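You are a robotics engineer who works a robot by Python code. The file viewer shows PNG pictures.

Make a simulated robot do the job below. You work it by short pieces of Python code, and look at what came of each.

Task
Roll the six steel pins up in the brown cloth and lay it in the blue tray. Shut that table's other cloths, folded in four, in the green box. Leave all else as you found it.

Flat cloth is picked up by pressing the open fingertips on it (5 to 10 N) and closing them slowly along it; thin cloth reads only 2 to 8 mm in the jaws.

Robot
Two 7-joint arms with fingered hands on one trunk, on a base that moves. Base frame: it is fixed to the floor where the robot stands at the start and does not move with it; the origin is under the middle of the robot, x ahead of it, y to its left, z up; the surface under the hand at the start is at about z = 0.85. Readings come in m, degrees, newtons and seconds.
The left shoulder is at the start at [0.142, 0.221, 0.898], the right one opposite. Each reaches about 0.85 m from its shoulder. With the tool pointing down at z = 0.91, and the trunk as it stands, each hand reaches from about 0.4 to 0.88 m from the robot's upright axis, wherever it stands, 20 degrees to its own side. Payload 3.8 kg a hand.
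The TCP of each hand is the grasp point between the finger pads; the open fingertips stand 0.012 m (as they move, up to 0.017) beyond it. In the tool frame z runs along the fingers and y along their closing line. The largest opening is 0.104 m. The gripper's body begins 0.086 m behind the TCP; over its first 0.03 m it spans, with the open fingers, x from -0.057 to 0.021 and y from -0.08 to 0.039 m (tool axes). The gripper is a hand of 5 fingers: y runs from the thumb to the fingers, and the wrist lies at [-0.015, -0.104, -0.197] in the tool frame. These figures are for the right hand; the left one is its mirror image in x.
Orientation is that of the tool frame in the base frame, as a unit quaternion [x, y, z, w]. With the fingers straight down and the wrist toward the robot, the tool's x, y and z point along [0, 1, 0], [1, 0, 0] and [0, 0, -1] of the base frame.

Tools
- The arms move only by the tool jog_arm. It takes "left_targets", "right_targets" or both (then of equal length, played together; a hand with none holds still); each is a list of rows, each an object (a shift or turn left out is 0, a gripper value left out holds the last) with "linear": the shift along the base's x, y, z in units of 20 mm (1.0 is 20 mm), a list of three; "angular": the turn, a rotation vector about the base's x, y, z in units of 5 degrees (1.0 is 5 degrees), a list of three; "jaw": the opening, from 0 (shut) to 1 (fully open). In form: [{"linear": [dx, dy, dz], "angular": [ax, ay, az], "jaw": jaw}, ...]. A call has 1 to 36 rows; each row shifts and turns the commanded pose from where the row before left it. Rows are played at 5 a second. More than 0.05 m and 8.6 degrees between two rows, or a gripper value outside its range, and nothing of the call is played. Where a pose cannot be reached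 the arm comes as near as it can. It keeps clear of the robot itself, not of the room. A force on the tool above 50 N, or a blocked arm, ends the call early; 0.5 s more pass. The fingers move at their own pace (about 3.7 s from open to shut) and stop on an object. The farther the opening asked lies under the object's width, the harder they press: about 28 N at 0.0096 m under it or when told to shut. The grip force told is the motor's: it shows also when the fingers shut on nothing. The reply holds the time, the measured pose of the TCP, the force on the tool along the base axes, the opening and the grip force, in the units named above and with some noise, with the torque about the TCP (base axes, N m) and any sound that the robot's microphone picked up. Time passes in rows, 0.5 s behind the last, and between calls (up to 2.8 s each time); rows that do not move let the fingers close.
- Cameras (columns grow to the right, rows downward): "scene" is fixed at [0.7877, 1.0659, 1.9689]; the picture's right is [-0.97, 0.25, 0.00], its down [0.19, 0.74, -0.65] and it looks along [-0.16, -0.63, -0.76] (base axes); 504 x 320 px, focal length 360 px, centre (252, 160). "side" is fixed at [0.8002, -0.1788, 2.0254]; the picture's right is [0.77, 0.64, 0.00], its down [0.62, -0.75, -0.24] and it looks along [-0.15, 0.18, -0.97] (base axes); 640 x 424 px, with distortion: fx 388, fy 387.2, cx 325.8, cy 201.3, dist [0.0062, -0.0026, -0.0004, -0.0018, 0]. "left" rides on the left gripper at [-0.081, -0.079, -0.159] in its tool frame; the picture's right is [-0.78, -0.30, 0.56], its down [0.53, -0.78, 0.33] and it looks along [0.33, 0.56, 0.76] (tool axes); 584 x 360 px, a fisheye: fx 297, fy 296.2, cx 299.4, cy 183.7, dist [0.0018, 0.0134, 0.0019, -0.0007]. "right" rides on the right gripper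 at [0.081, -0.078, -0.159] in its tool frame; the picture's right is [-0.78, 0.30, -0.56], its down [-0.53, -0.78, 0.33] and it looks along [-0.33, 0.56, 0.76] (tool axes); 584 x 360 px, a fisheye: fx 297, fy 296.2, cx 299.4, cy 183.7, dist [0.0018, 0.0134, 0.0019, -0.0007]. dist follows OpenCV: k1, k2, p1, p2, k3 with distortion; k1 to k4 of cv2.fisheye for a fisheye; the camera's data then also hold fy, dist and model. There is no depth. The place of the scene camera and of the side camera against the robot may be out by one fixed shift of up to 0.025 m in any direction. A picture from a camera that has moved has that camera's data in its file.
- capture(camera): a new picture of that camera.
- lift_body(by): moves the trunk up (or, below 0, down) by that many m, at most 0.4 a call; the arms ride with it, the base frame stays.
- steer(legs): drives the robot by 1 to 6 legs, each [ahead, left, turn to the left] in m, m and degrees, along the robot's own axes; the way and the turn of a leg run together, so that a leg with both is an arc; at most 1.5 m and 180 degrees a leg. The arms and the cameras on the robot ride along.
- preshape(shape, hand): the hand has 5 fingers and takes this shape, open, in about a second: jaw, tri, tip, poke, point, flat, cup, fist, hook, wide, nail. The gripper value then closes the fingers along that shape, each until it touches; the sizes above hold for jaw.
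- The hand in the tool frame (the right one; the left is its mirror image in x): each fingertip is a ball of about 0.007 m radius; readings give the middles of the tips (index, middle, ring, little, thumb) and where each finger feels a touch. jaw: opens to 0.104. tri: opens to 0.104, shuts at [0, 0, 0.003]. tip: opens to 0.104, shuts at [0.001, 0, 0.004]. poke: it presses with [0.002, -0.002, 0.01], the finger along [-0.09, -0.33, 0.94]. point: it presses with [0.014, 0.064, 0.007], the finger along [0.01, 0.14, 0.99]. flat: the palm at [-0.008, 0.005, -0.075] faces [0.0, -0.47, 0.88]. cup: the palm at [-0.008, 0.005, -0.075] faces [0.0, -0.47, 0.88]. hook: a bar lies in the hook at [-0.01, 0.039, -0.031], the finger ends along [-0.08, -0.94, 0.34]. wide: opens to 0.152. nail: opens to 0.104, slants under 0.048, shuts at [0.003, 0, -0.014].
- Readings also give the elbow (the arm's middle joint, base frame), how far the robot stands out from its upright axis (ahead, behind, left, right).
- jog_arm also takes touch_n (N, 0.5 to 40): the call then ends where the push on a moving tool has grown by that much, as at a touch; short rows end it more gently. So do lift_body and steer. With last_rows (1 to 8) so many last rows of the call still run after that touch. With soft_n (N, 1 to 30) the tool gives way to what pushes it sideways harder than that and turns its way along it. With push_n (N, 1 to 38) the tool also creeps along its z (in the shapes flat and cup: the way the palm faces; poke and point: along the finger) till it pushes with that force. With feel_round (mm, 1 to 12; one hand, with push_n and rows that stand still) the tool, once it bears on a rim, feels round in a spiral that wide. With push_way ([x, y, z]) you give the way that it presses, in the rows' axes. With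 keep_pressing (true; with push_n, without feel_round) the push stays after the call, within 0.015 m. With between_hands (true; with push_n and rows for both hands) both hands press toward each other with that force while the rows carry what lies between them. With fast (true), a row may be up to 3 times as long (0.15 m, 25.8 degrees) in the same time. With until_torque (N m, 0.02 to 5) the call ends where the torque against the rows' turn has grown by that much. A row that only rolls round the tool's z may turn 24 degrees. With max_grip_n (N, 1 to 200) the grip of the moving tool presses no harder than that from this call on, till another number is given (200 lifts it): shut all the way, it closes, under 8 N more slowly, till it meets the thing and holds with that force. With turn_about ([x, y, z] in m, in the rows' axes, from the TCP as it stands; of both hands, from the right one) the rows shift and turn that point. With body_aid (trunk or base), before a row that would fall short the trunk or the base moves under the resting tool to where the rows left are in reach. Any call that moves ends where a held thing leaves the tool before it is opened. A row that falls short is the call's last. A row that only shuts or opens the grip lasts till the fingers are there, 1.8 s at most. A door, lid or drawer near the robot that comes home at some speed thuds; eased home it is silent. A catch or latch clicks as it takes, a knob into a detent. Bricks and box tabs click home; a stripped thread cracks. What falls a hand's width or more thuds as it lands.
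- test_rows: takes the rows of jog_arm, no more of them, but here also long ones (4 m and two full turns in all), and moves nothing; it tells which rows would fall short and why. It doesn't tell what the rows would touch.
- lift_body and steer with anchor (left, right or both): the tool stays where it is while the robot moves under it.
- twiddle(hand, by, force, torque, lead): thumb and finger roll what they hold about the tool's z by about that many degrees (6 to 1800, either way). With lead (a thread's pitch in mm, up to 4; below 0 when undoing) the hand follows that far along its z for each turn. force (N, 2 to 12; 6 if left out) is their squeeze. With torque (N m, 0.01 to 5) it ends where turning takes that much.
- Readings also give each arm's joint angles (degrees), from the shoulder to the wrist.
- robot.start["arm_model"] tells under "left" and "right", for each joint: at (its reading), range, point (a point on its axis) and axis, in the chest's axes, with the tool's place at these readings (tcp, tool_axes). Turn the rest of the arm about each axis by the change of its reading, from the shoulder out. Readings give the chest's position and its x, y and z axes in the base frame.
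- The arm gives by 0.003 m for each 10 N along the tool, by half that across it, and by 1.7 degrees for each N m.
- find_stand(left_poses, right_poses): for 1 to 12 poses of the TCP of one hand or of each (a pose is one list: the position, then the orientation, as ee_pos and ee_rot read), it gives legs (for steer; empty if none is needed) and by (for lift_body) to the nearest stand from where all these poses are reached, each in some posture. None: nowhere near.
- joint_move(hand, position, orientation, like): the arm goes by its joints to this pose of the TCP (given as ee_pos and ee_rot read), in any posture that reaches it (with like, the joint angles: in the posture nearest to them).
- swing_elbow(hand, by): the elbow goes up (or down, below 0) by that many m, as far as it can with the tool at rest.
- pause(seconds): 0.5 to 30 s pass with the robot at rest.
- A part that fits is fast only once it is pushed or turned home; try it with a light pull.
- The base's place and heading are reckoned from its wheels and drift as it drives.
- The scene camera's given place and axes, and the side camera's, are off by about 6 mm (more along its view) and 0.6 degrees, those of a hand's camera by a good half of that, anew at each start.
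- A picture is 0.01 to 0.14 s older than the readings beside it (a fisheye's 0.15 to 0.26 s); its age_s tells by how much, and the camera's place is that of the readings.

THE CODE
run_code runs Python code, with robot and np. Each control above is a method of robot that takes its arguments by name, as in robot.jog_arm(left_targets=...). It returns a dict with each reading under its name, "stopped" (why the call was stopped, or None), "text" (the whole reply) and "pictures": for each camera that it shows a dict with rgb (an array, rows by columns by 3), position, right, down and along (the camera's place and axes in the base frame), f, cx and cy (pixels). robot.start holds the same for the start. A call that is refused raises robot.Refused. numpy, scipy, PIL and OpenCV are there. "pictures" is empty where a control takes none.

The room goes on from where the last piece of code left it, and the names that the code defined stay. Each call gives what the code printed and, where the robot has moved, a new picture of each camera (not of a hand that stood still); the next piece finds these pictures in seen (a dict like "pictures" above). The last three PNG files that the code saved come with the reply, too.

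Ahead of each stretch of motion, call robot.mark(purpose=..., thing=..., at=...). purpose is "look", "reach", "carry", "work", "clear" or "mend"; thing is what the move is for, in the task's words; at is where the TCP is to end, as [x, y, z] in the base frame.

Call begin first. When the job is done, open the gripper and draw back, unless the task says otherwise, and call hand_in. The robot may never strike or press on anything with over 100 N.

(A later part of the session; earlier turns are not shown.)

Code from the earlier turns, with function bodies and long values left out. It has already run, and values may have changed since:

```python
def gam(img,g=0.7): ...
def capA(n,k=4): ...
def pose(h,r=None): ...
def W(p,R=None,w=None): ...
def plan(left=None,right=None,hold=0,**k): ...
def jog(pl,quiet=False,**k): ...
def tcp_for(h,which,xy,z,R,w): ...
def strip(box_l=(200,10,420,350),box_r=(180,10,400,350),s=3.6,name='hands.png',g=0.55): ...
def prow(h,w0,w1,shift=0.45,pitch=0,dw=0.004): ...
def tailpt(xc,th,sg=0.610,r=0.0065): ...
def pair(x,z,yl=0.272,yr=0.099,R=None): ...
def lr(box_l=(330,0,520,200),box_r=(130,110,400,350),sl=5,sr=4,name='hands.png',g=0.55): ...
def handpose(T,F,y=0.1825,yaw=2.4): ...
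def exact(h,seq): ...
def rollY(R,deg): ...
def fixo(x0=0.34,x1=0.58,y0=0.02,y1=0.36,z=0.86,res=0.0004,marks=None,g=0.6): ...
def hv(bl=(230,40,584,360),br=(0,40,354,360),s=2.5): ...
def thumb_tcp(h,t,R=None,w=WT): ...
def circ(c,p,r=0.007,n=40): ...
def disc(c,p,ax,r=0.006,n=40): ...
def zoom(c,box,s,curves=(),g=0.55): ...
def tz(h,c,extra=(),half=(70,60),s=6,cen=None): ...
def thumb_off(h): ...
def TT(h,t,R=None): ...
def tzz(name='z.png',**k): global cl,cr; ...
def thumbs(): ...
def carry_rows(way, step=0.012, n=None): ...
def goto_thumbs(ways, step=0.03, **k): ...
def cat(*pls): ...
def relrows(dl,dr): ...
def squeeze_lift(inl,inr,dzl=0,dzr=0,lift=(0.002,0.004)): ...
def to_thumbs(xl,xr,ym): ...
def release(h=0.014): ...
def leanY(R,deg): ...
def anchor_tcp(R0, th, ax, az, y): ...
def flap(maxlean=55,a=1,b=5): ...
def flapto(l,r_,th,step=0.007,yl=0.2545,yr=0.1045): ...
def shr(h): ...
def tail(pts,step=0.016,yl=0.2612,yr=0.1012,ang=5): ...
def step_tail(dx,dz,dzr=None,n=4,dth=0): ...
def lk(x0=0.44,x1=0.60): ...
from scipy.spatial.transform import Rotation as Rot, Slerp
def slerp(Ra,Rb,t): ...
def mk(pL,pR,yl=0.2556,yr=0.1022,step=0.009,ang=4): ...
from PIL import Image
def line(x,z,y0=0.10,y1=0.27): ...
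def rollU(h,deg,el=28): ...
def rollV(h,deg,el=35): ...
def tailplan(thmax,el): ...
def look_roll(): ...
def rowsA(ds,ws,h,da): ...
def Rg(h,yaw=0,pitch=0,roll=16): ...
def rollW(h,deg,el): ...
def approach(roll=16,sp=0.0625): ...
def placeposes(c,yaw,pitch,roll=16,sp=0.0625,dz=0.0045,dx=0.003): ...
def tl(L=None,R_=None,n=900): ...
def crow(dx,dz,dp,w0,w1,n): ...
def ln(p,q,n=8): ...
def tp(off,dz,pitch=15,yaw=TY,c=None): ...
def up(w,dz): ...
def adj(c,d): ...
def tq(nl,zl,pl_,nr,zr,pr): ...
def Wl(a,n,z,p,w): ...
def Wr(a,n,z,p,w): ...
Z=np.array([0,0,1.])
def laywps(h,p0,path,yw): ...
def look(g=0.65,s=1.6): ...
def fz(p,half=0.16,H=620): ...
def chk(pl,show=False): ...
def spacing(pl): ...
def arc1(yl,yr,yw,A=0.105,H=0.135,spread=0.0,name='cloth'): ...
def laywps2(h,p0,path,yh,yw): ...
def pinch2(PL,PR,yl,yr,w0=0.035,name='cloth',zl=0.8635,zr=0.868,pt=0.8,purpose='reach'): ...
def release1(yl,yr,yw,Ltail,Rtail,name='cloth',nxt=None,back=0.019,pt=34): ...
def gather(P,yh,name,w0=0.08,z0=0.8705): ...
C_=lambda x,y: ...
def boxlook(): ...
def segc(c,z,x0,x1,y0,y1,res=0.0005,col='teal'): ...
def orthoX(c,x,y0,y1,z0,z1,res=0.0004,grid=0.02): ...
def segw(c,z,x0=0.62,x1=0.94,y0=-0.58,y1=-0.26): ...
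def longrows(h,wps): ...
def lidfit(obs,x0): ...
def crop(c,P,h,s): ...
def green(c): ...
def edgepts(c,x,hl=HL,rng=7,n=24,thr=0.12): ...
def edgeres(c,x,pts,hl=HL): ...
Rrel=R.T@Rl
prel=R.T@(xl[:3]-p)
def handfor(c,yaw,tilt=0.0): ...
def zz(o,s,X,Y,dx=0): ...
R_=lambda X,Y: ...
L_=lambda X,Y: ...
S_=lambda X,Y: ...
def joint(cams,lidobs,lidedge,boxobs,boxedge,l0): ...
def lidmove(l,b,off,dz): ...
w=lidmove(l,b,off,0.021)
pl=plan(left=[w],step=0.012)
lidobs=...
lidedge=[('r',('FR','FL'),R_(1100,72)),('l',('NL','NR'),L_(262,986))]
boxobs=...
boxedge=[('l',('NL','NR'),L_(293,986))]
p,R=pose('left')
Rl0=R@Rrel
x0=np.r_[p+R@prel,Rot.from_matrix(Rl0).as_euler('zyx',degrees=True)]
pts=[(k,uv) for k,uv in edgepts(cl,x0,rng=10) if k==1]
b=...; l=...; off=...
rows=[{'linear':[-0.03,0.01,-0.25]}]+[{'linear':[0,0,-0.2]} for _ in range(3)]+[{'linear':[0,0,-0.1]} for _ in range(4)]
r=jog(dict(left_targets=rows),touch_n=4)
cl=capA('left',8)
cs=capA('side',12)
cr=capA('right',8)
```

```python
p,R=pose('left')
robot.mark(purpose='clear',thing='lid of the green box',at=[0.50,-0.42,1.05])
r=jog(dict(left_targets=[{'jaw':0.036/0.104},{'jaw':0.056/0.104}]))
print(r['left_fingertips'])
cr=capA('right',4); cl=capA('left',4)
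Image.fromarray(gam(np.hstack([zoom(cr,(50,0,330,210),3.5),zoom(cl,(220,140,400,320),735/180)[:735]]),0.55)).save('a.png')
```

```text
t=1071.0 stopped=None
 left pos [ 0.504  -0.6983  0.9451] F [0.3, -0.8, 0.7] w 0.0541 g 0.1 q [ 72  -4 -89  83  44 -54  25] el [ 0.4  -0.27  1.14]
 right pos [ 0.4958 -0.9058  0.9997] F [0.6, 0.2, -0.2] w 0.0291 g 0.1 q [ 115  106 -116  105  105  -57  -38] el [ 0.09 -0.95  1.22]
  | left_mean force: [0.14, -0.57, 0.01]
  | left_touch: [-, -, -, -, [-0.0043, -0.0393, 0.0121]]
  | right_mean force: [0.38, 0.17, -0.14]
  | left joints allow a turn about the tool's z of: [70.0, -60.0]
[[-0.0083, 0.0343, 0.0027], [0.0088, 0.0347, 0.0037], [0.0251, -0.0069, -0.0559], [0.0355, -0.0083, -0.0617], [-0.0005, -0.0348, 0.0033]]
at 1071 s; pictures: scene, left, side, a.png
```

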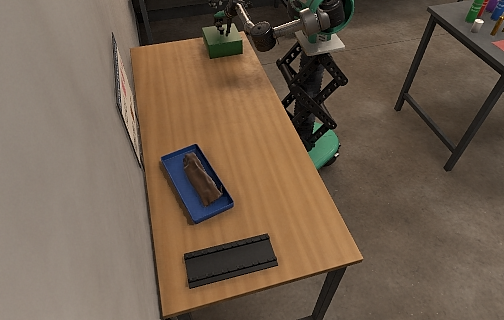

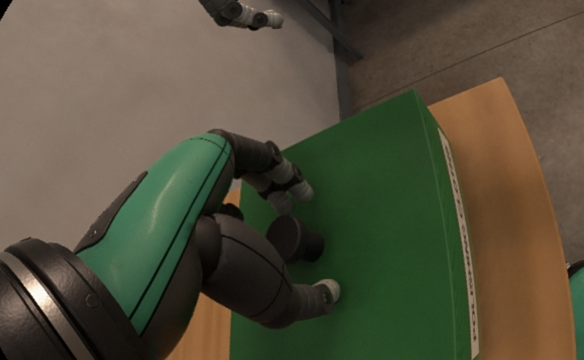

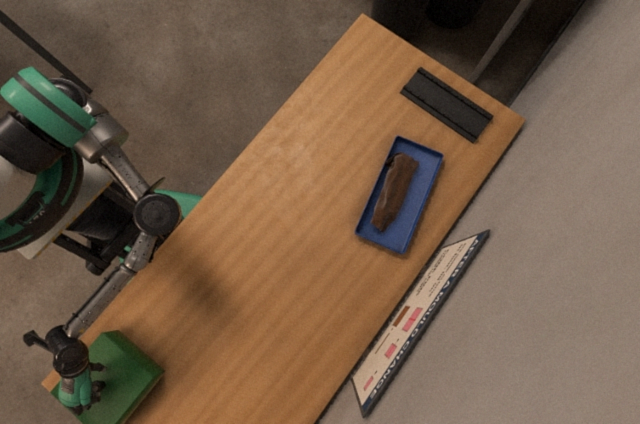

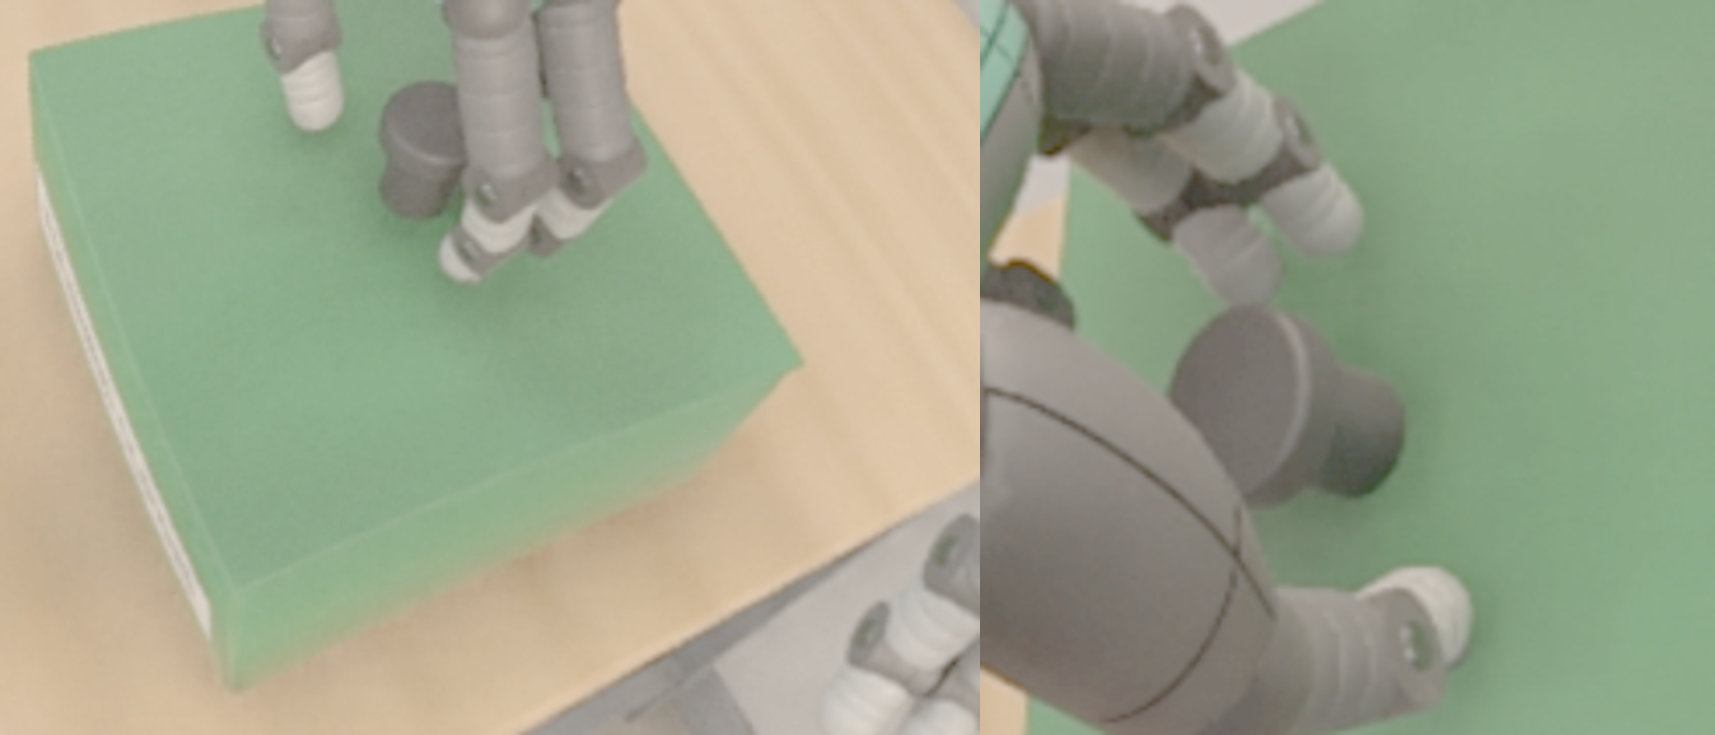

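```python
p,R=pose('left')
Lw=[W(p+Z*0.05,R,0.056),W([0.505,-0.62,1.05],Rg('left',-56,0,0),0.09),W([0.52,-0.36,1.07],Rg('left',-28,0,0),0.09)]
Rw=[W([0.49,-0.92,1.07],Rg('right',30,0,0),0.09)]
pl=plan(left=Lw,right=Rw,step=0.035)
print(len(pl['left_targets']))
if chk(pl,True):
    r=jog(pl)
    cs=capA('side',12); cc=capA('scene',12); cr=capA('right',6); cl=capA('left',6)
    Image.fromarray(gam(np.hstack([zoom(cs,(50,314,180,424),6),zoom(cc,(190,5,260,65),11)]),0.6)).save('a.png')
    Image.fromarray(gam(np.hstack([zoom(cs,(345,125,455,260),6),zoom(cc,(150,135,245,230),810/95)[:810]]),0.6)).save('b.png')
    look()
```

```text
14
every row is in reach
t=1074.2 stopped=None
 left pos [ 0.5202 -0.3596  1.0699] F [0.8, -0.4, 0.0] w 0.0877 g 0.1 q [ 76  54 -69 130  61 -75  46] el [0.32 0.   1.2 ]
 right pos [ 0.4898 -0.919   1.071 ] F [0.5, 0.3, -0.6] w 0.0920 g 0.2 q [ 117  107 -105  105  105  -68  -34] el [ 0.08 -0.95  1.22]
  | left joints allow a turn about the tool's z of: [210.0, -150.0]
  | right joints allow a turn about the tool's z of: [130.0, -140.0]
at 1074 s; pictures: scene, right, left, side, a.png, b.png, hands.png
```

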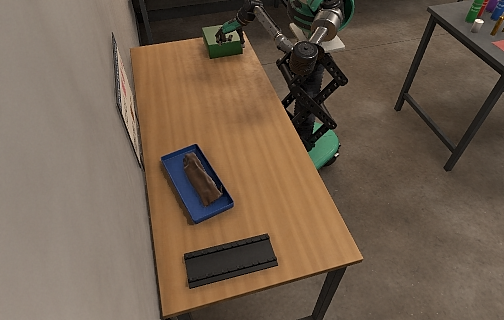

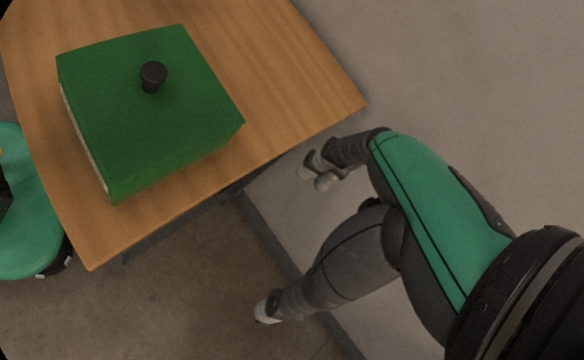

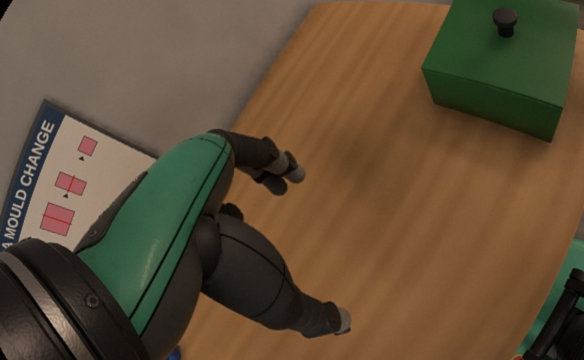

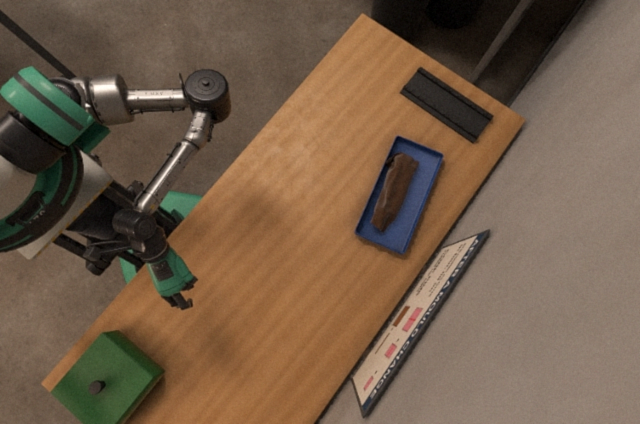

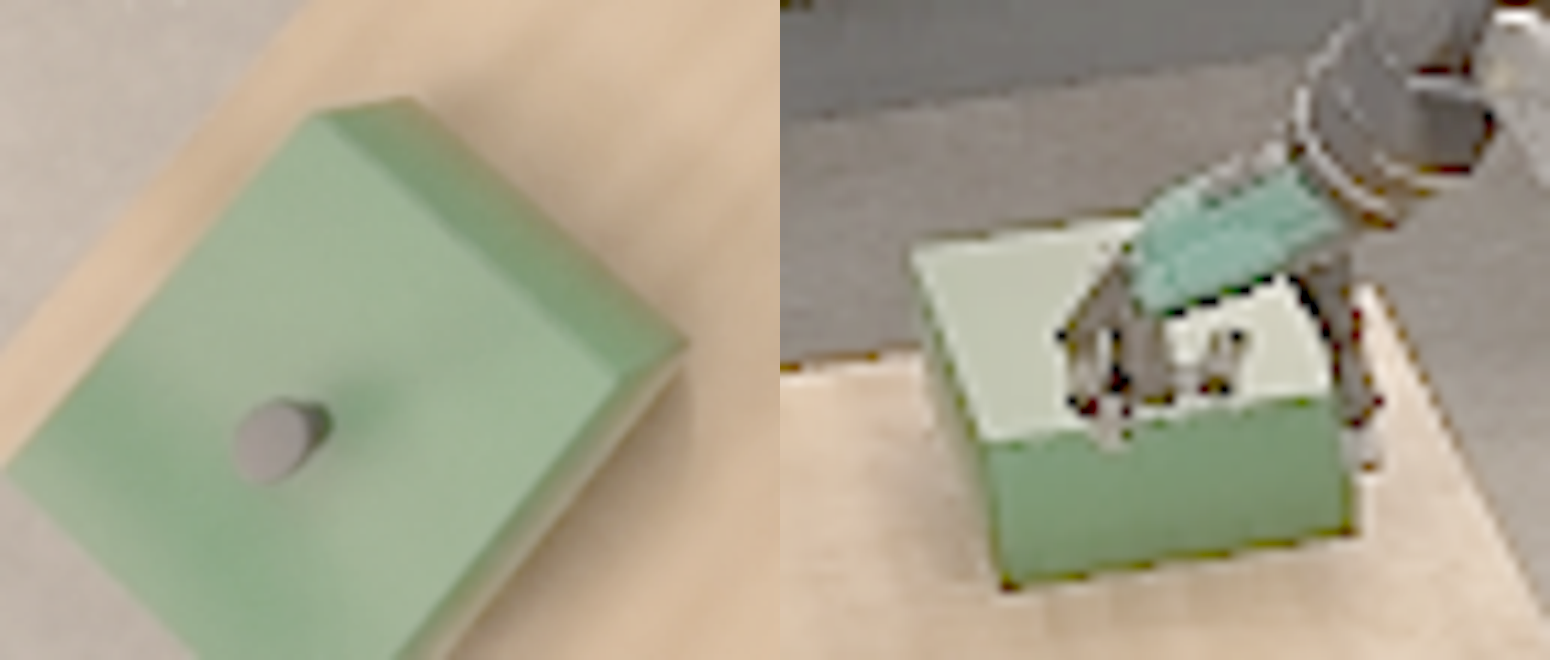

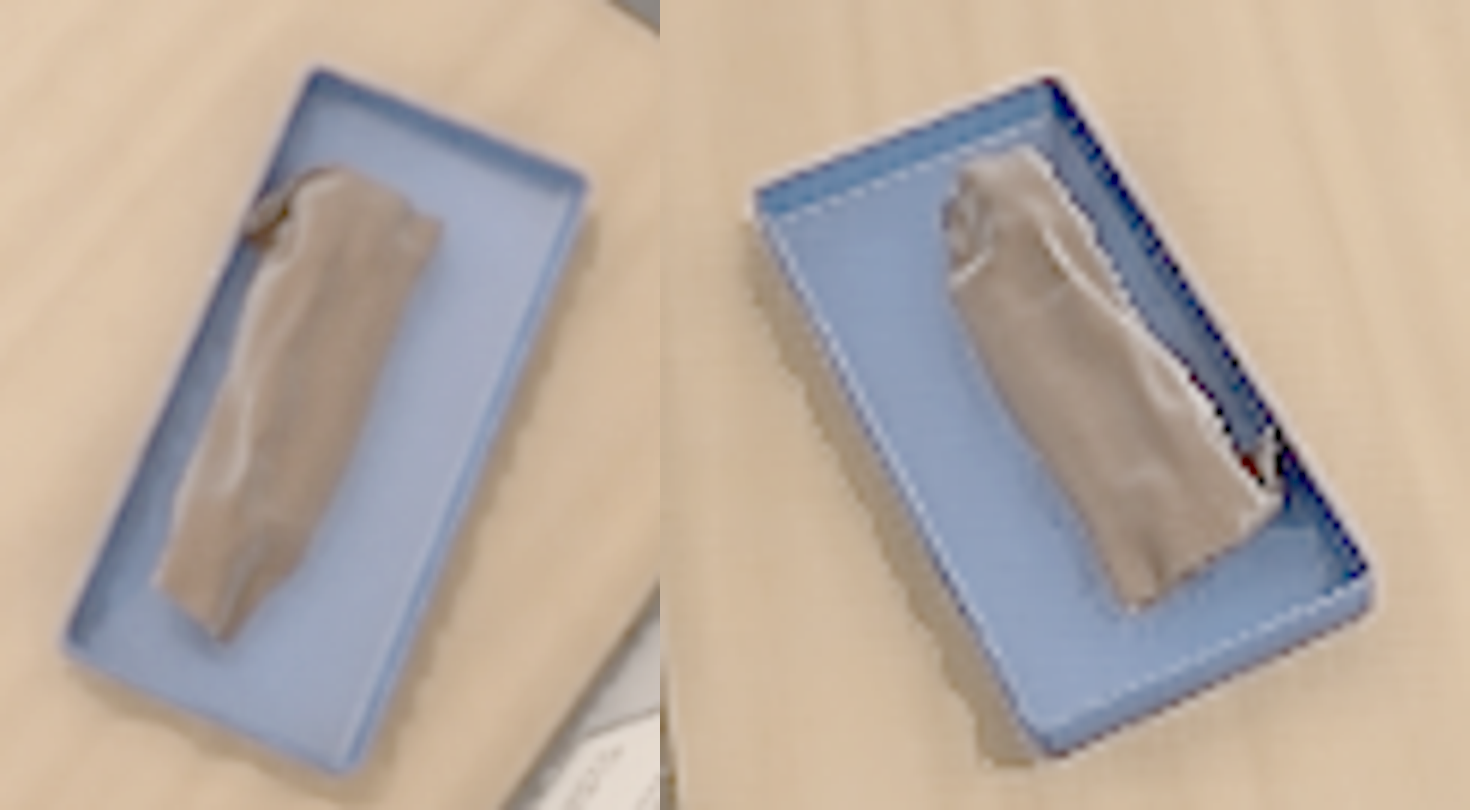

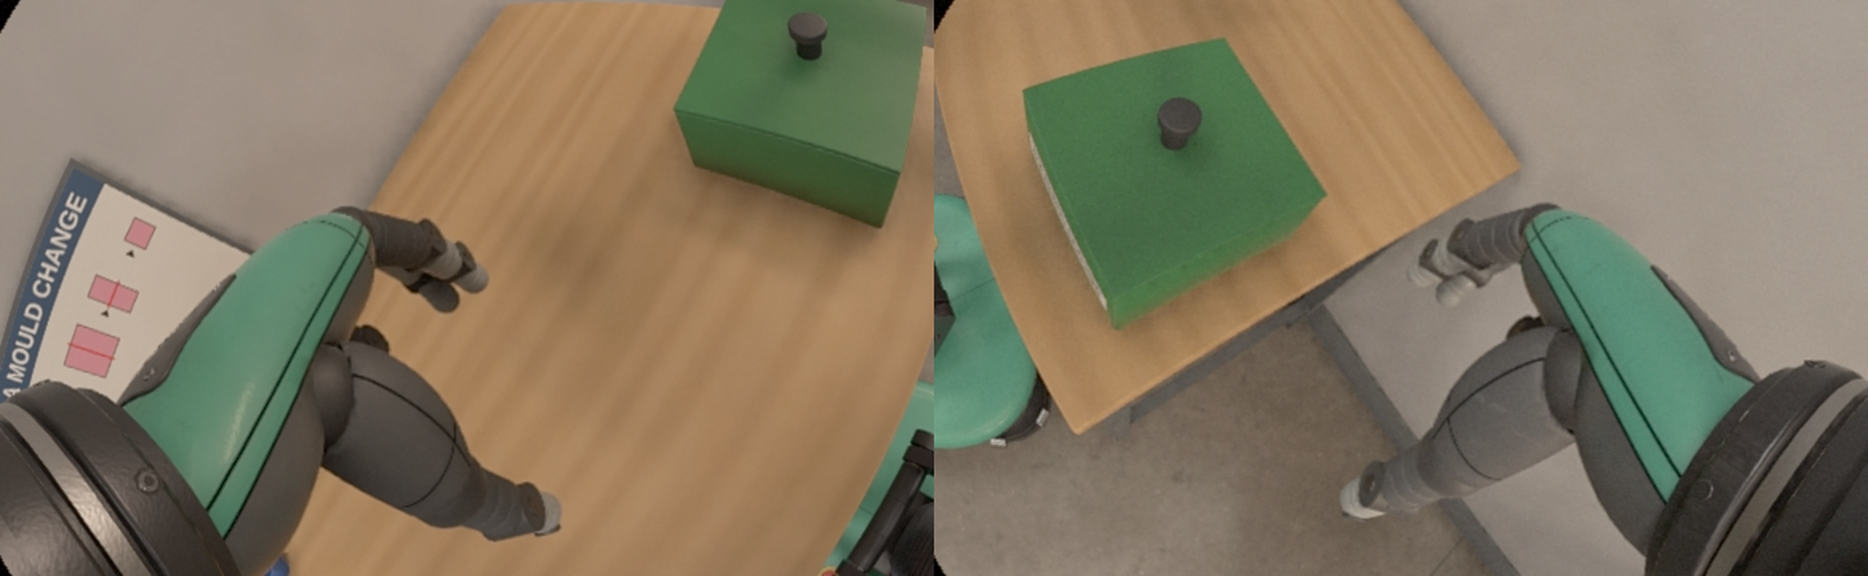

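```python
p0=robot.start['pictures']
a=np.hstack([p0['scene']['rgb'],cc['rgb']]); b=np.hstack([p0['side']['rgb'],cs['rgb']])
Image.fromarray(gam(a.astype(np.uint8),0.7)).resize((int(a.shape[1]*1.8),int(a.shape[0]*1.8)),Image.LANCZOS).save('a.png')
Image.fromarray(gam(b.astype(np.uint8),0.7)).resize((int(b.shape[1]*1.45),int(b.shape[0]*1.45)),Image.LANCZOS).save('b.png')
```

```text
at 1074 s; pictures: a.png, b.png
```

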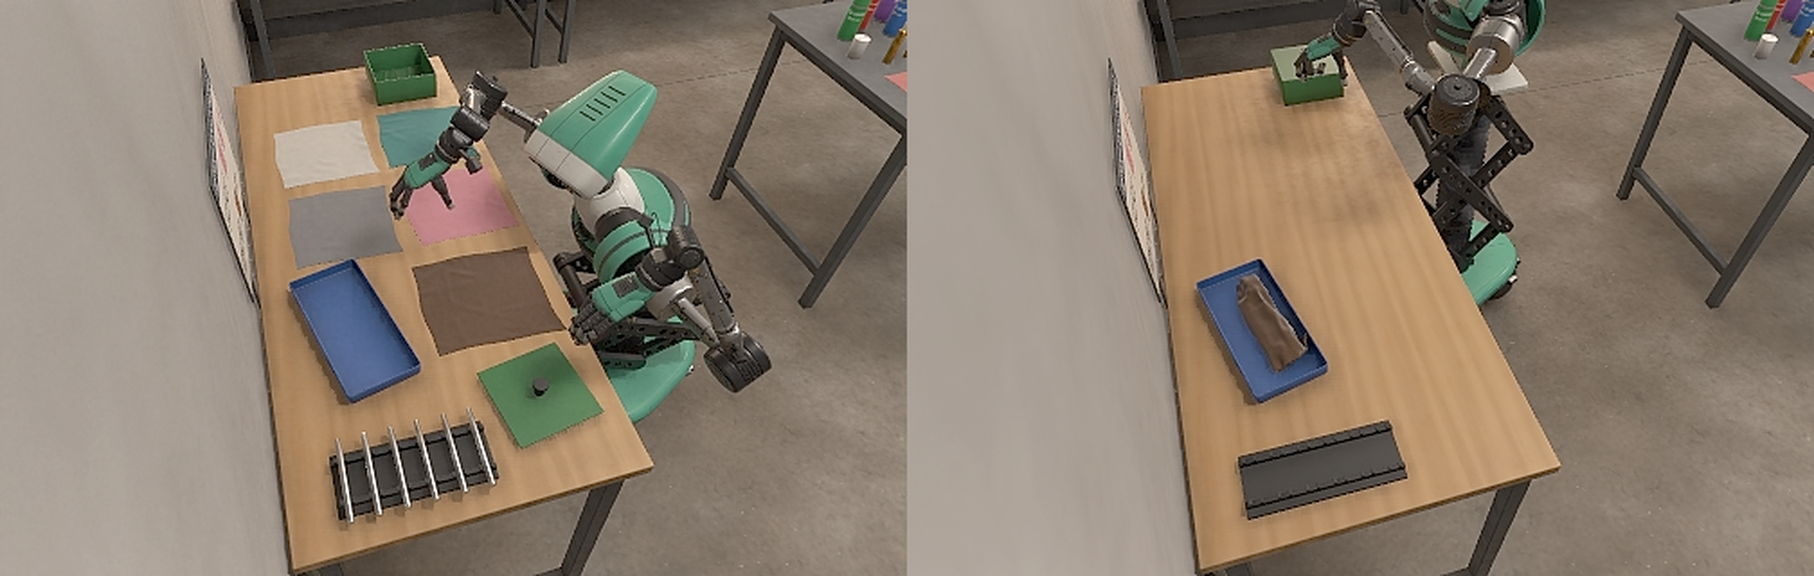

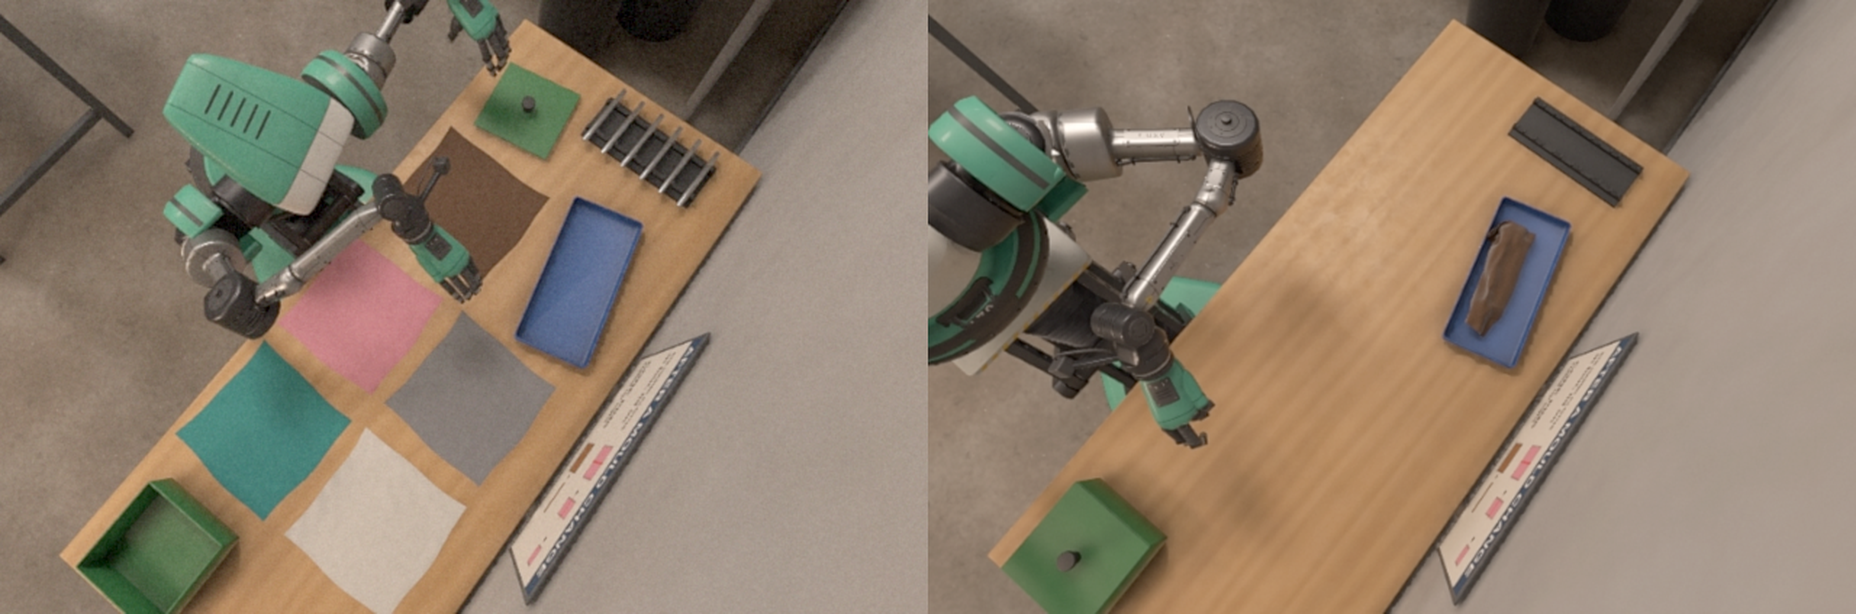

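Request:
hand_in()

```text
Handed in.
```

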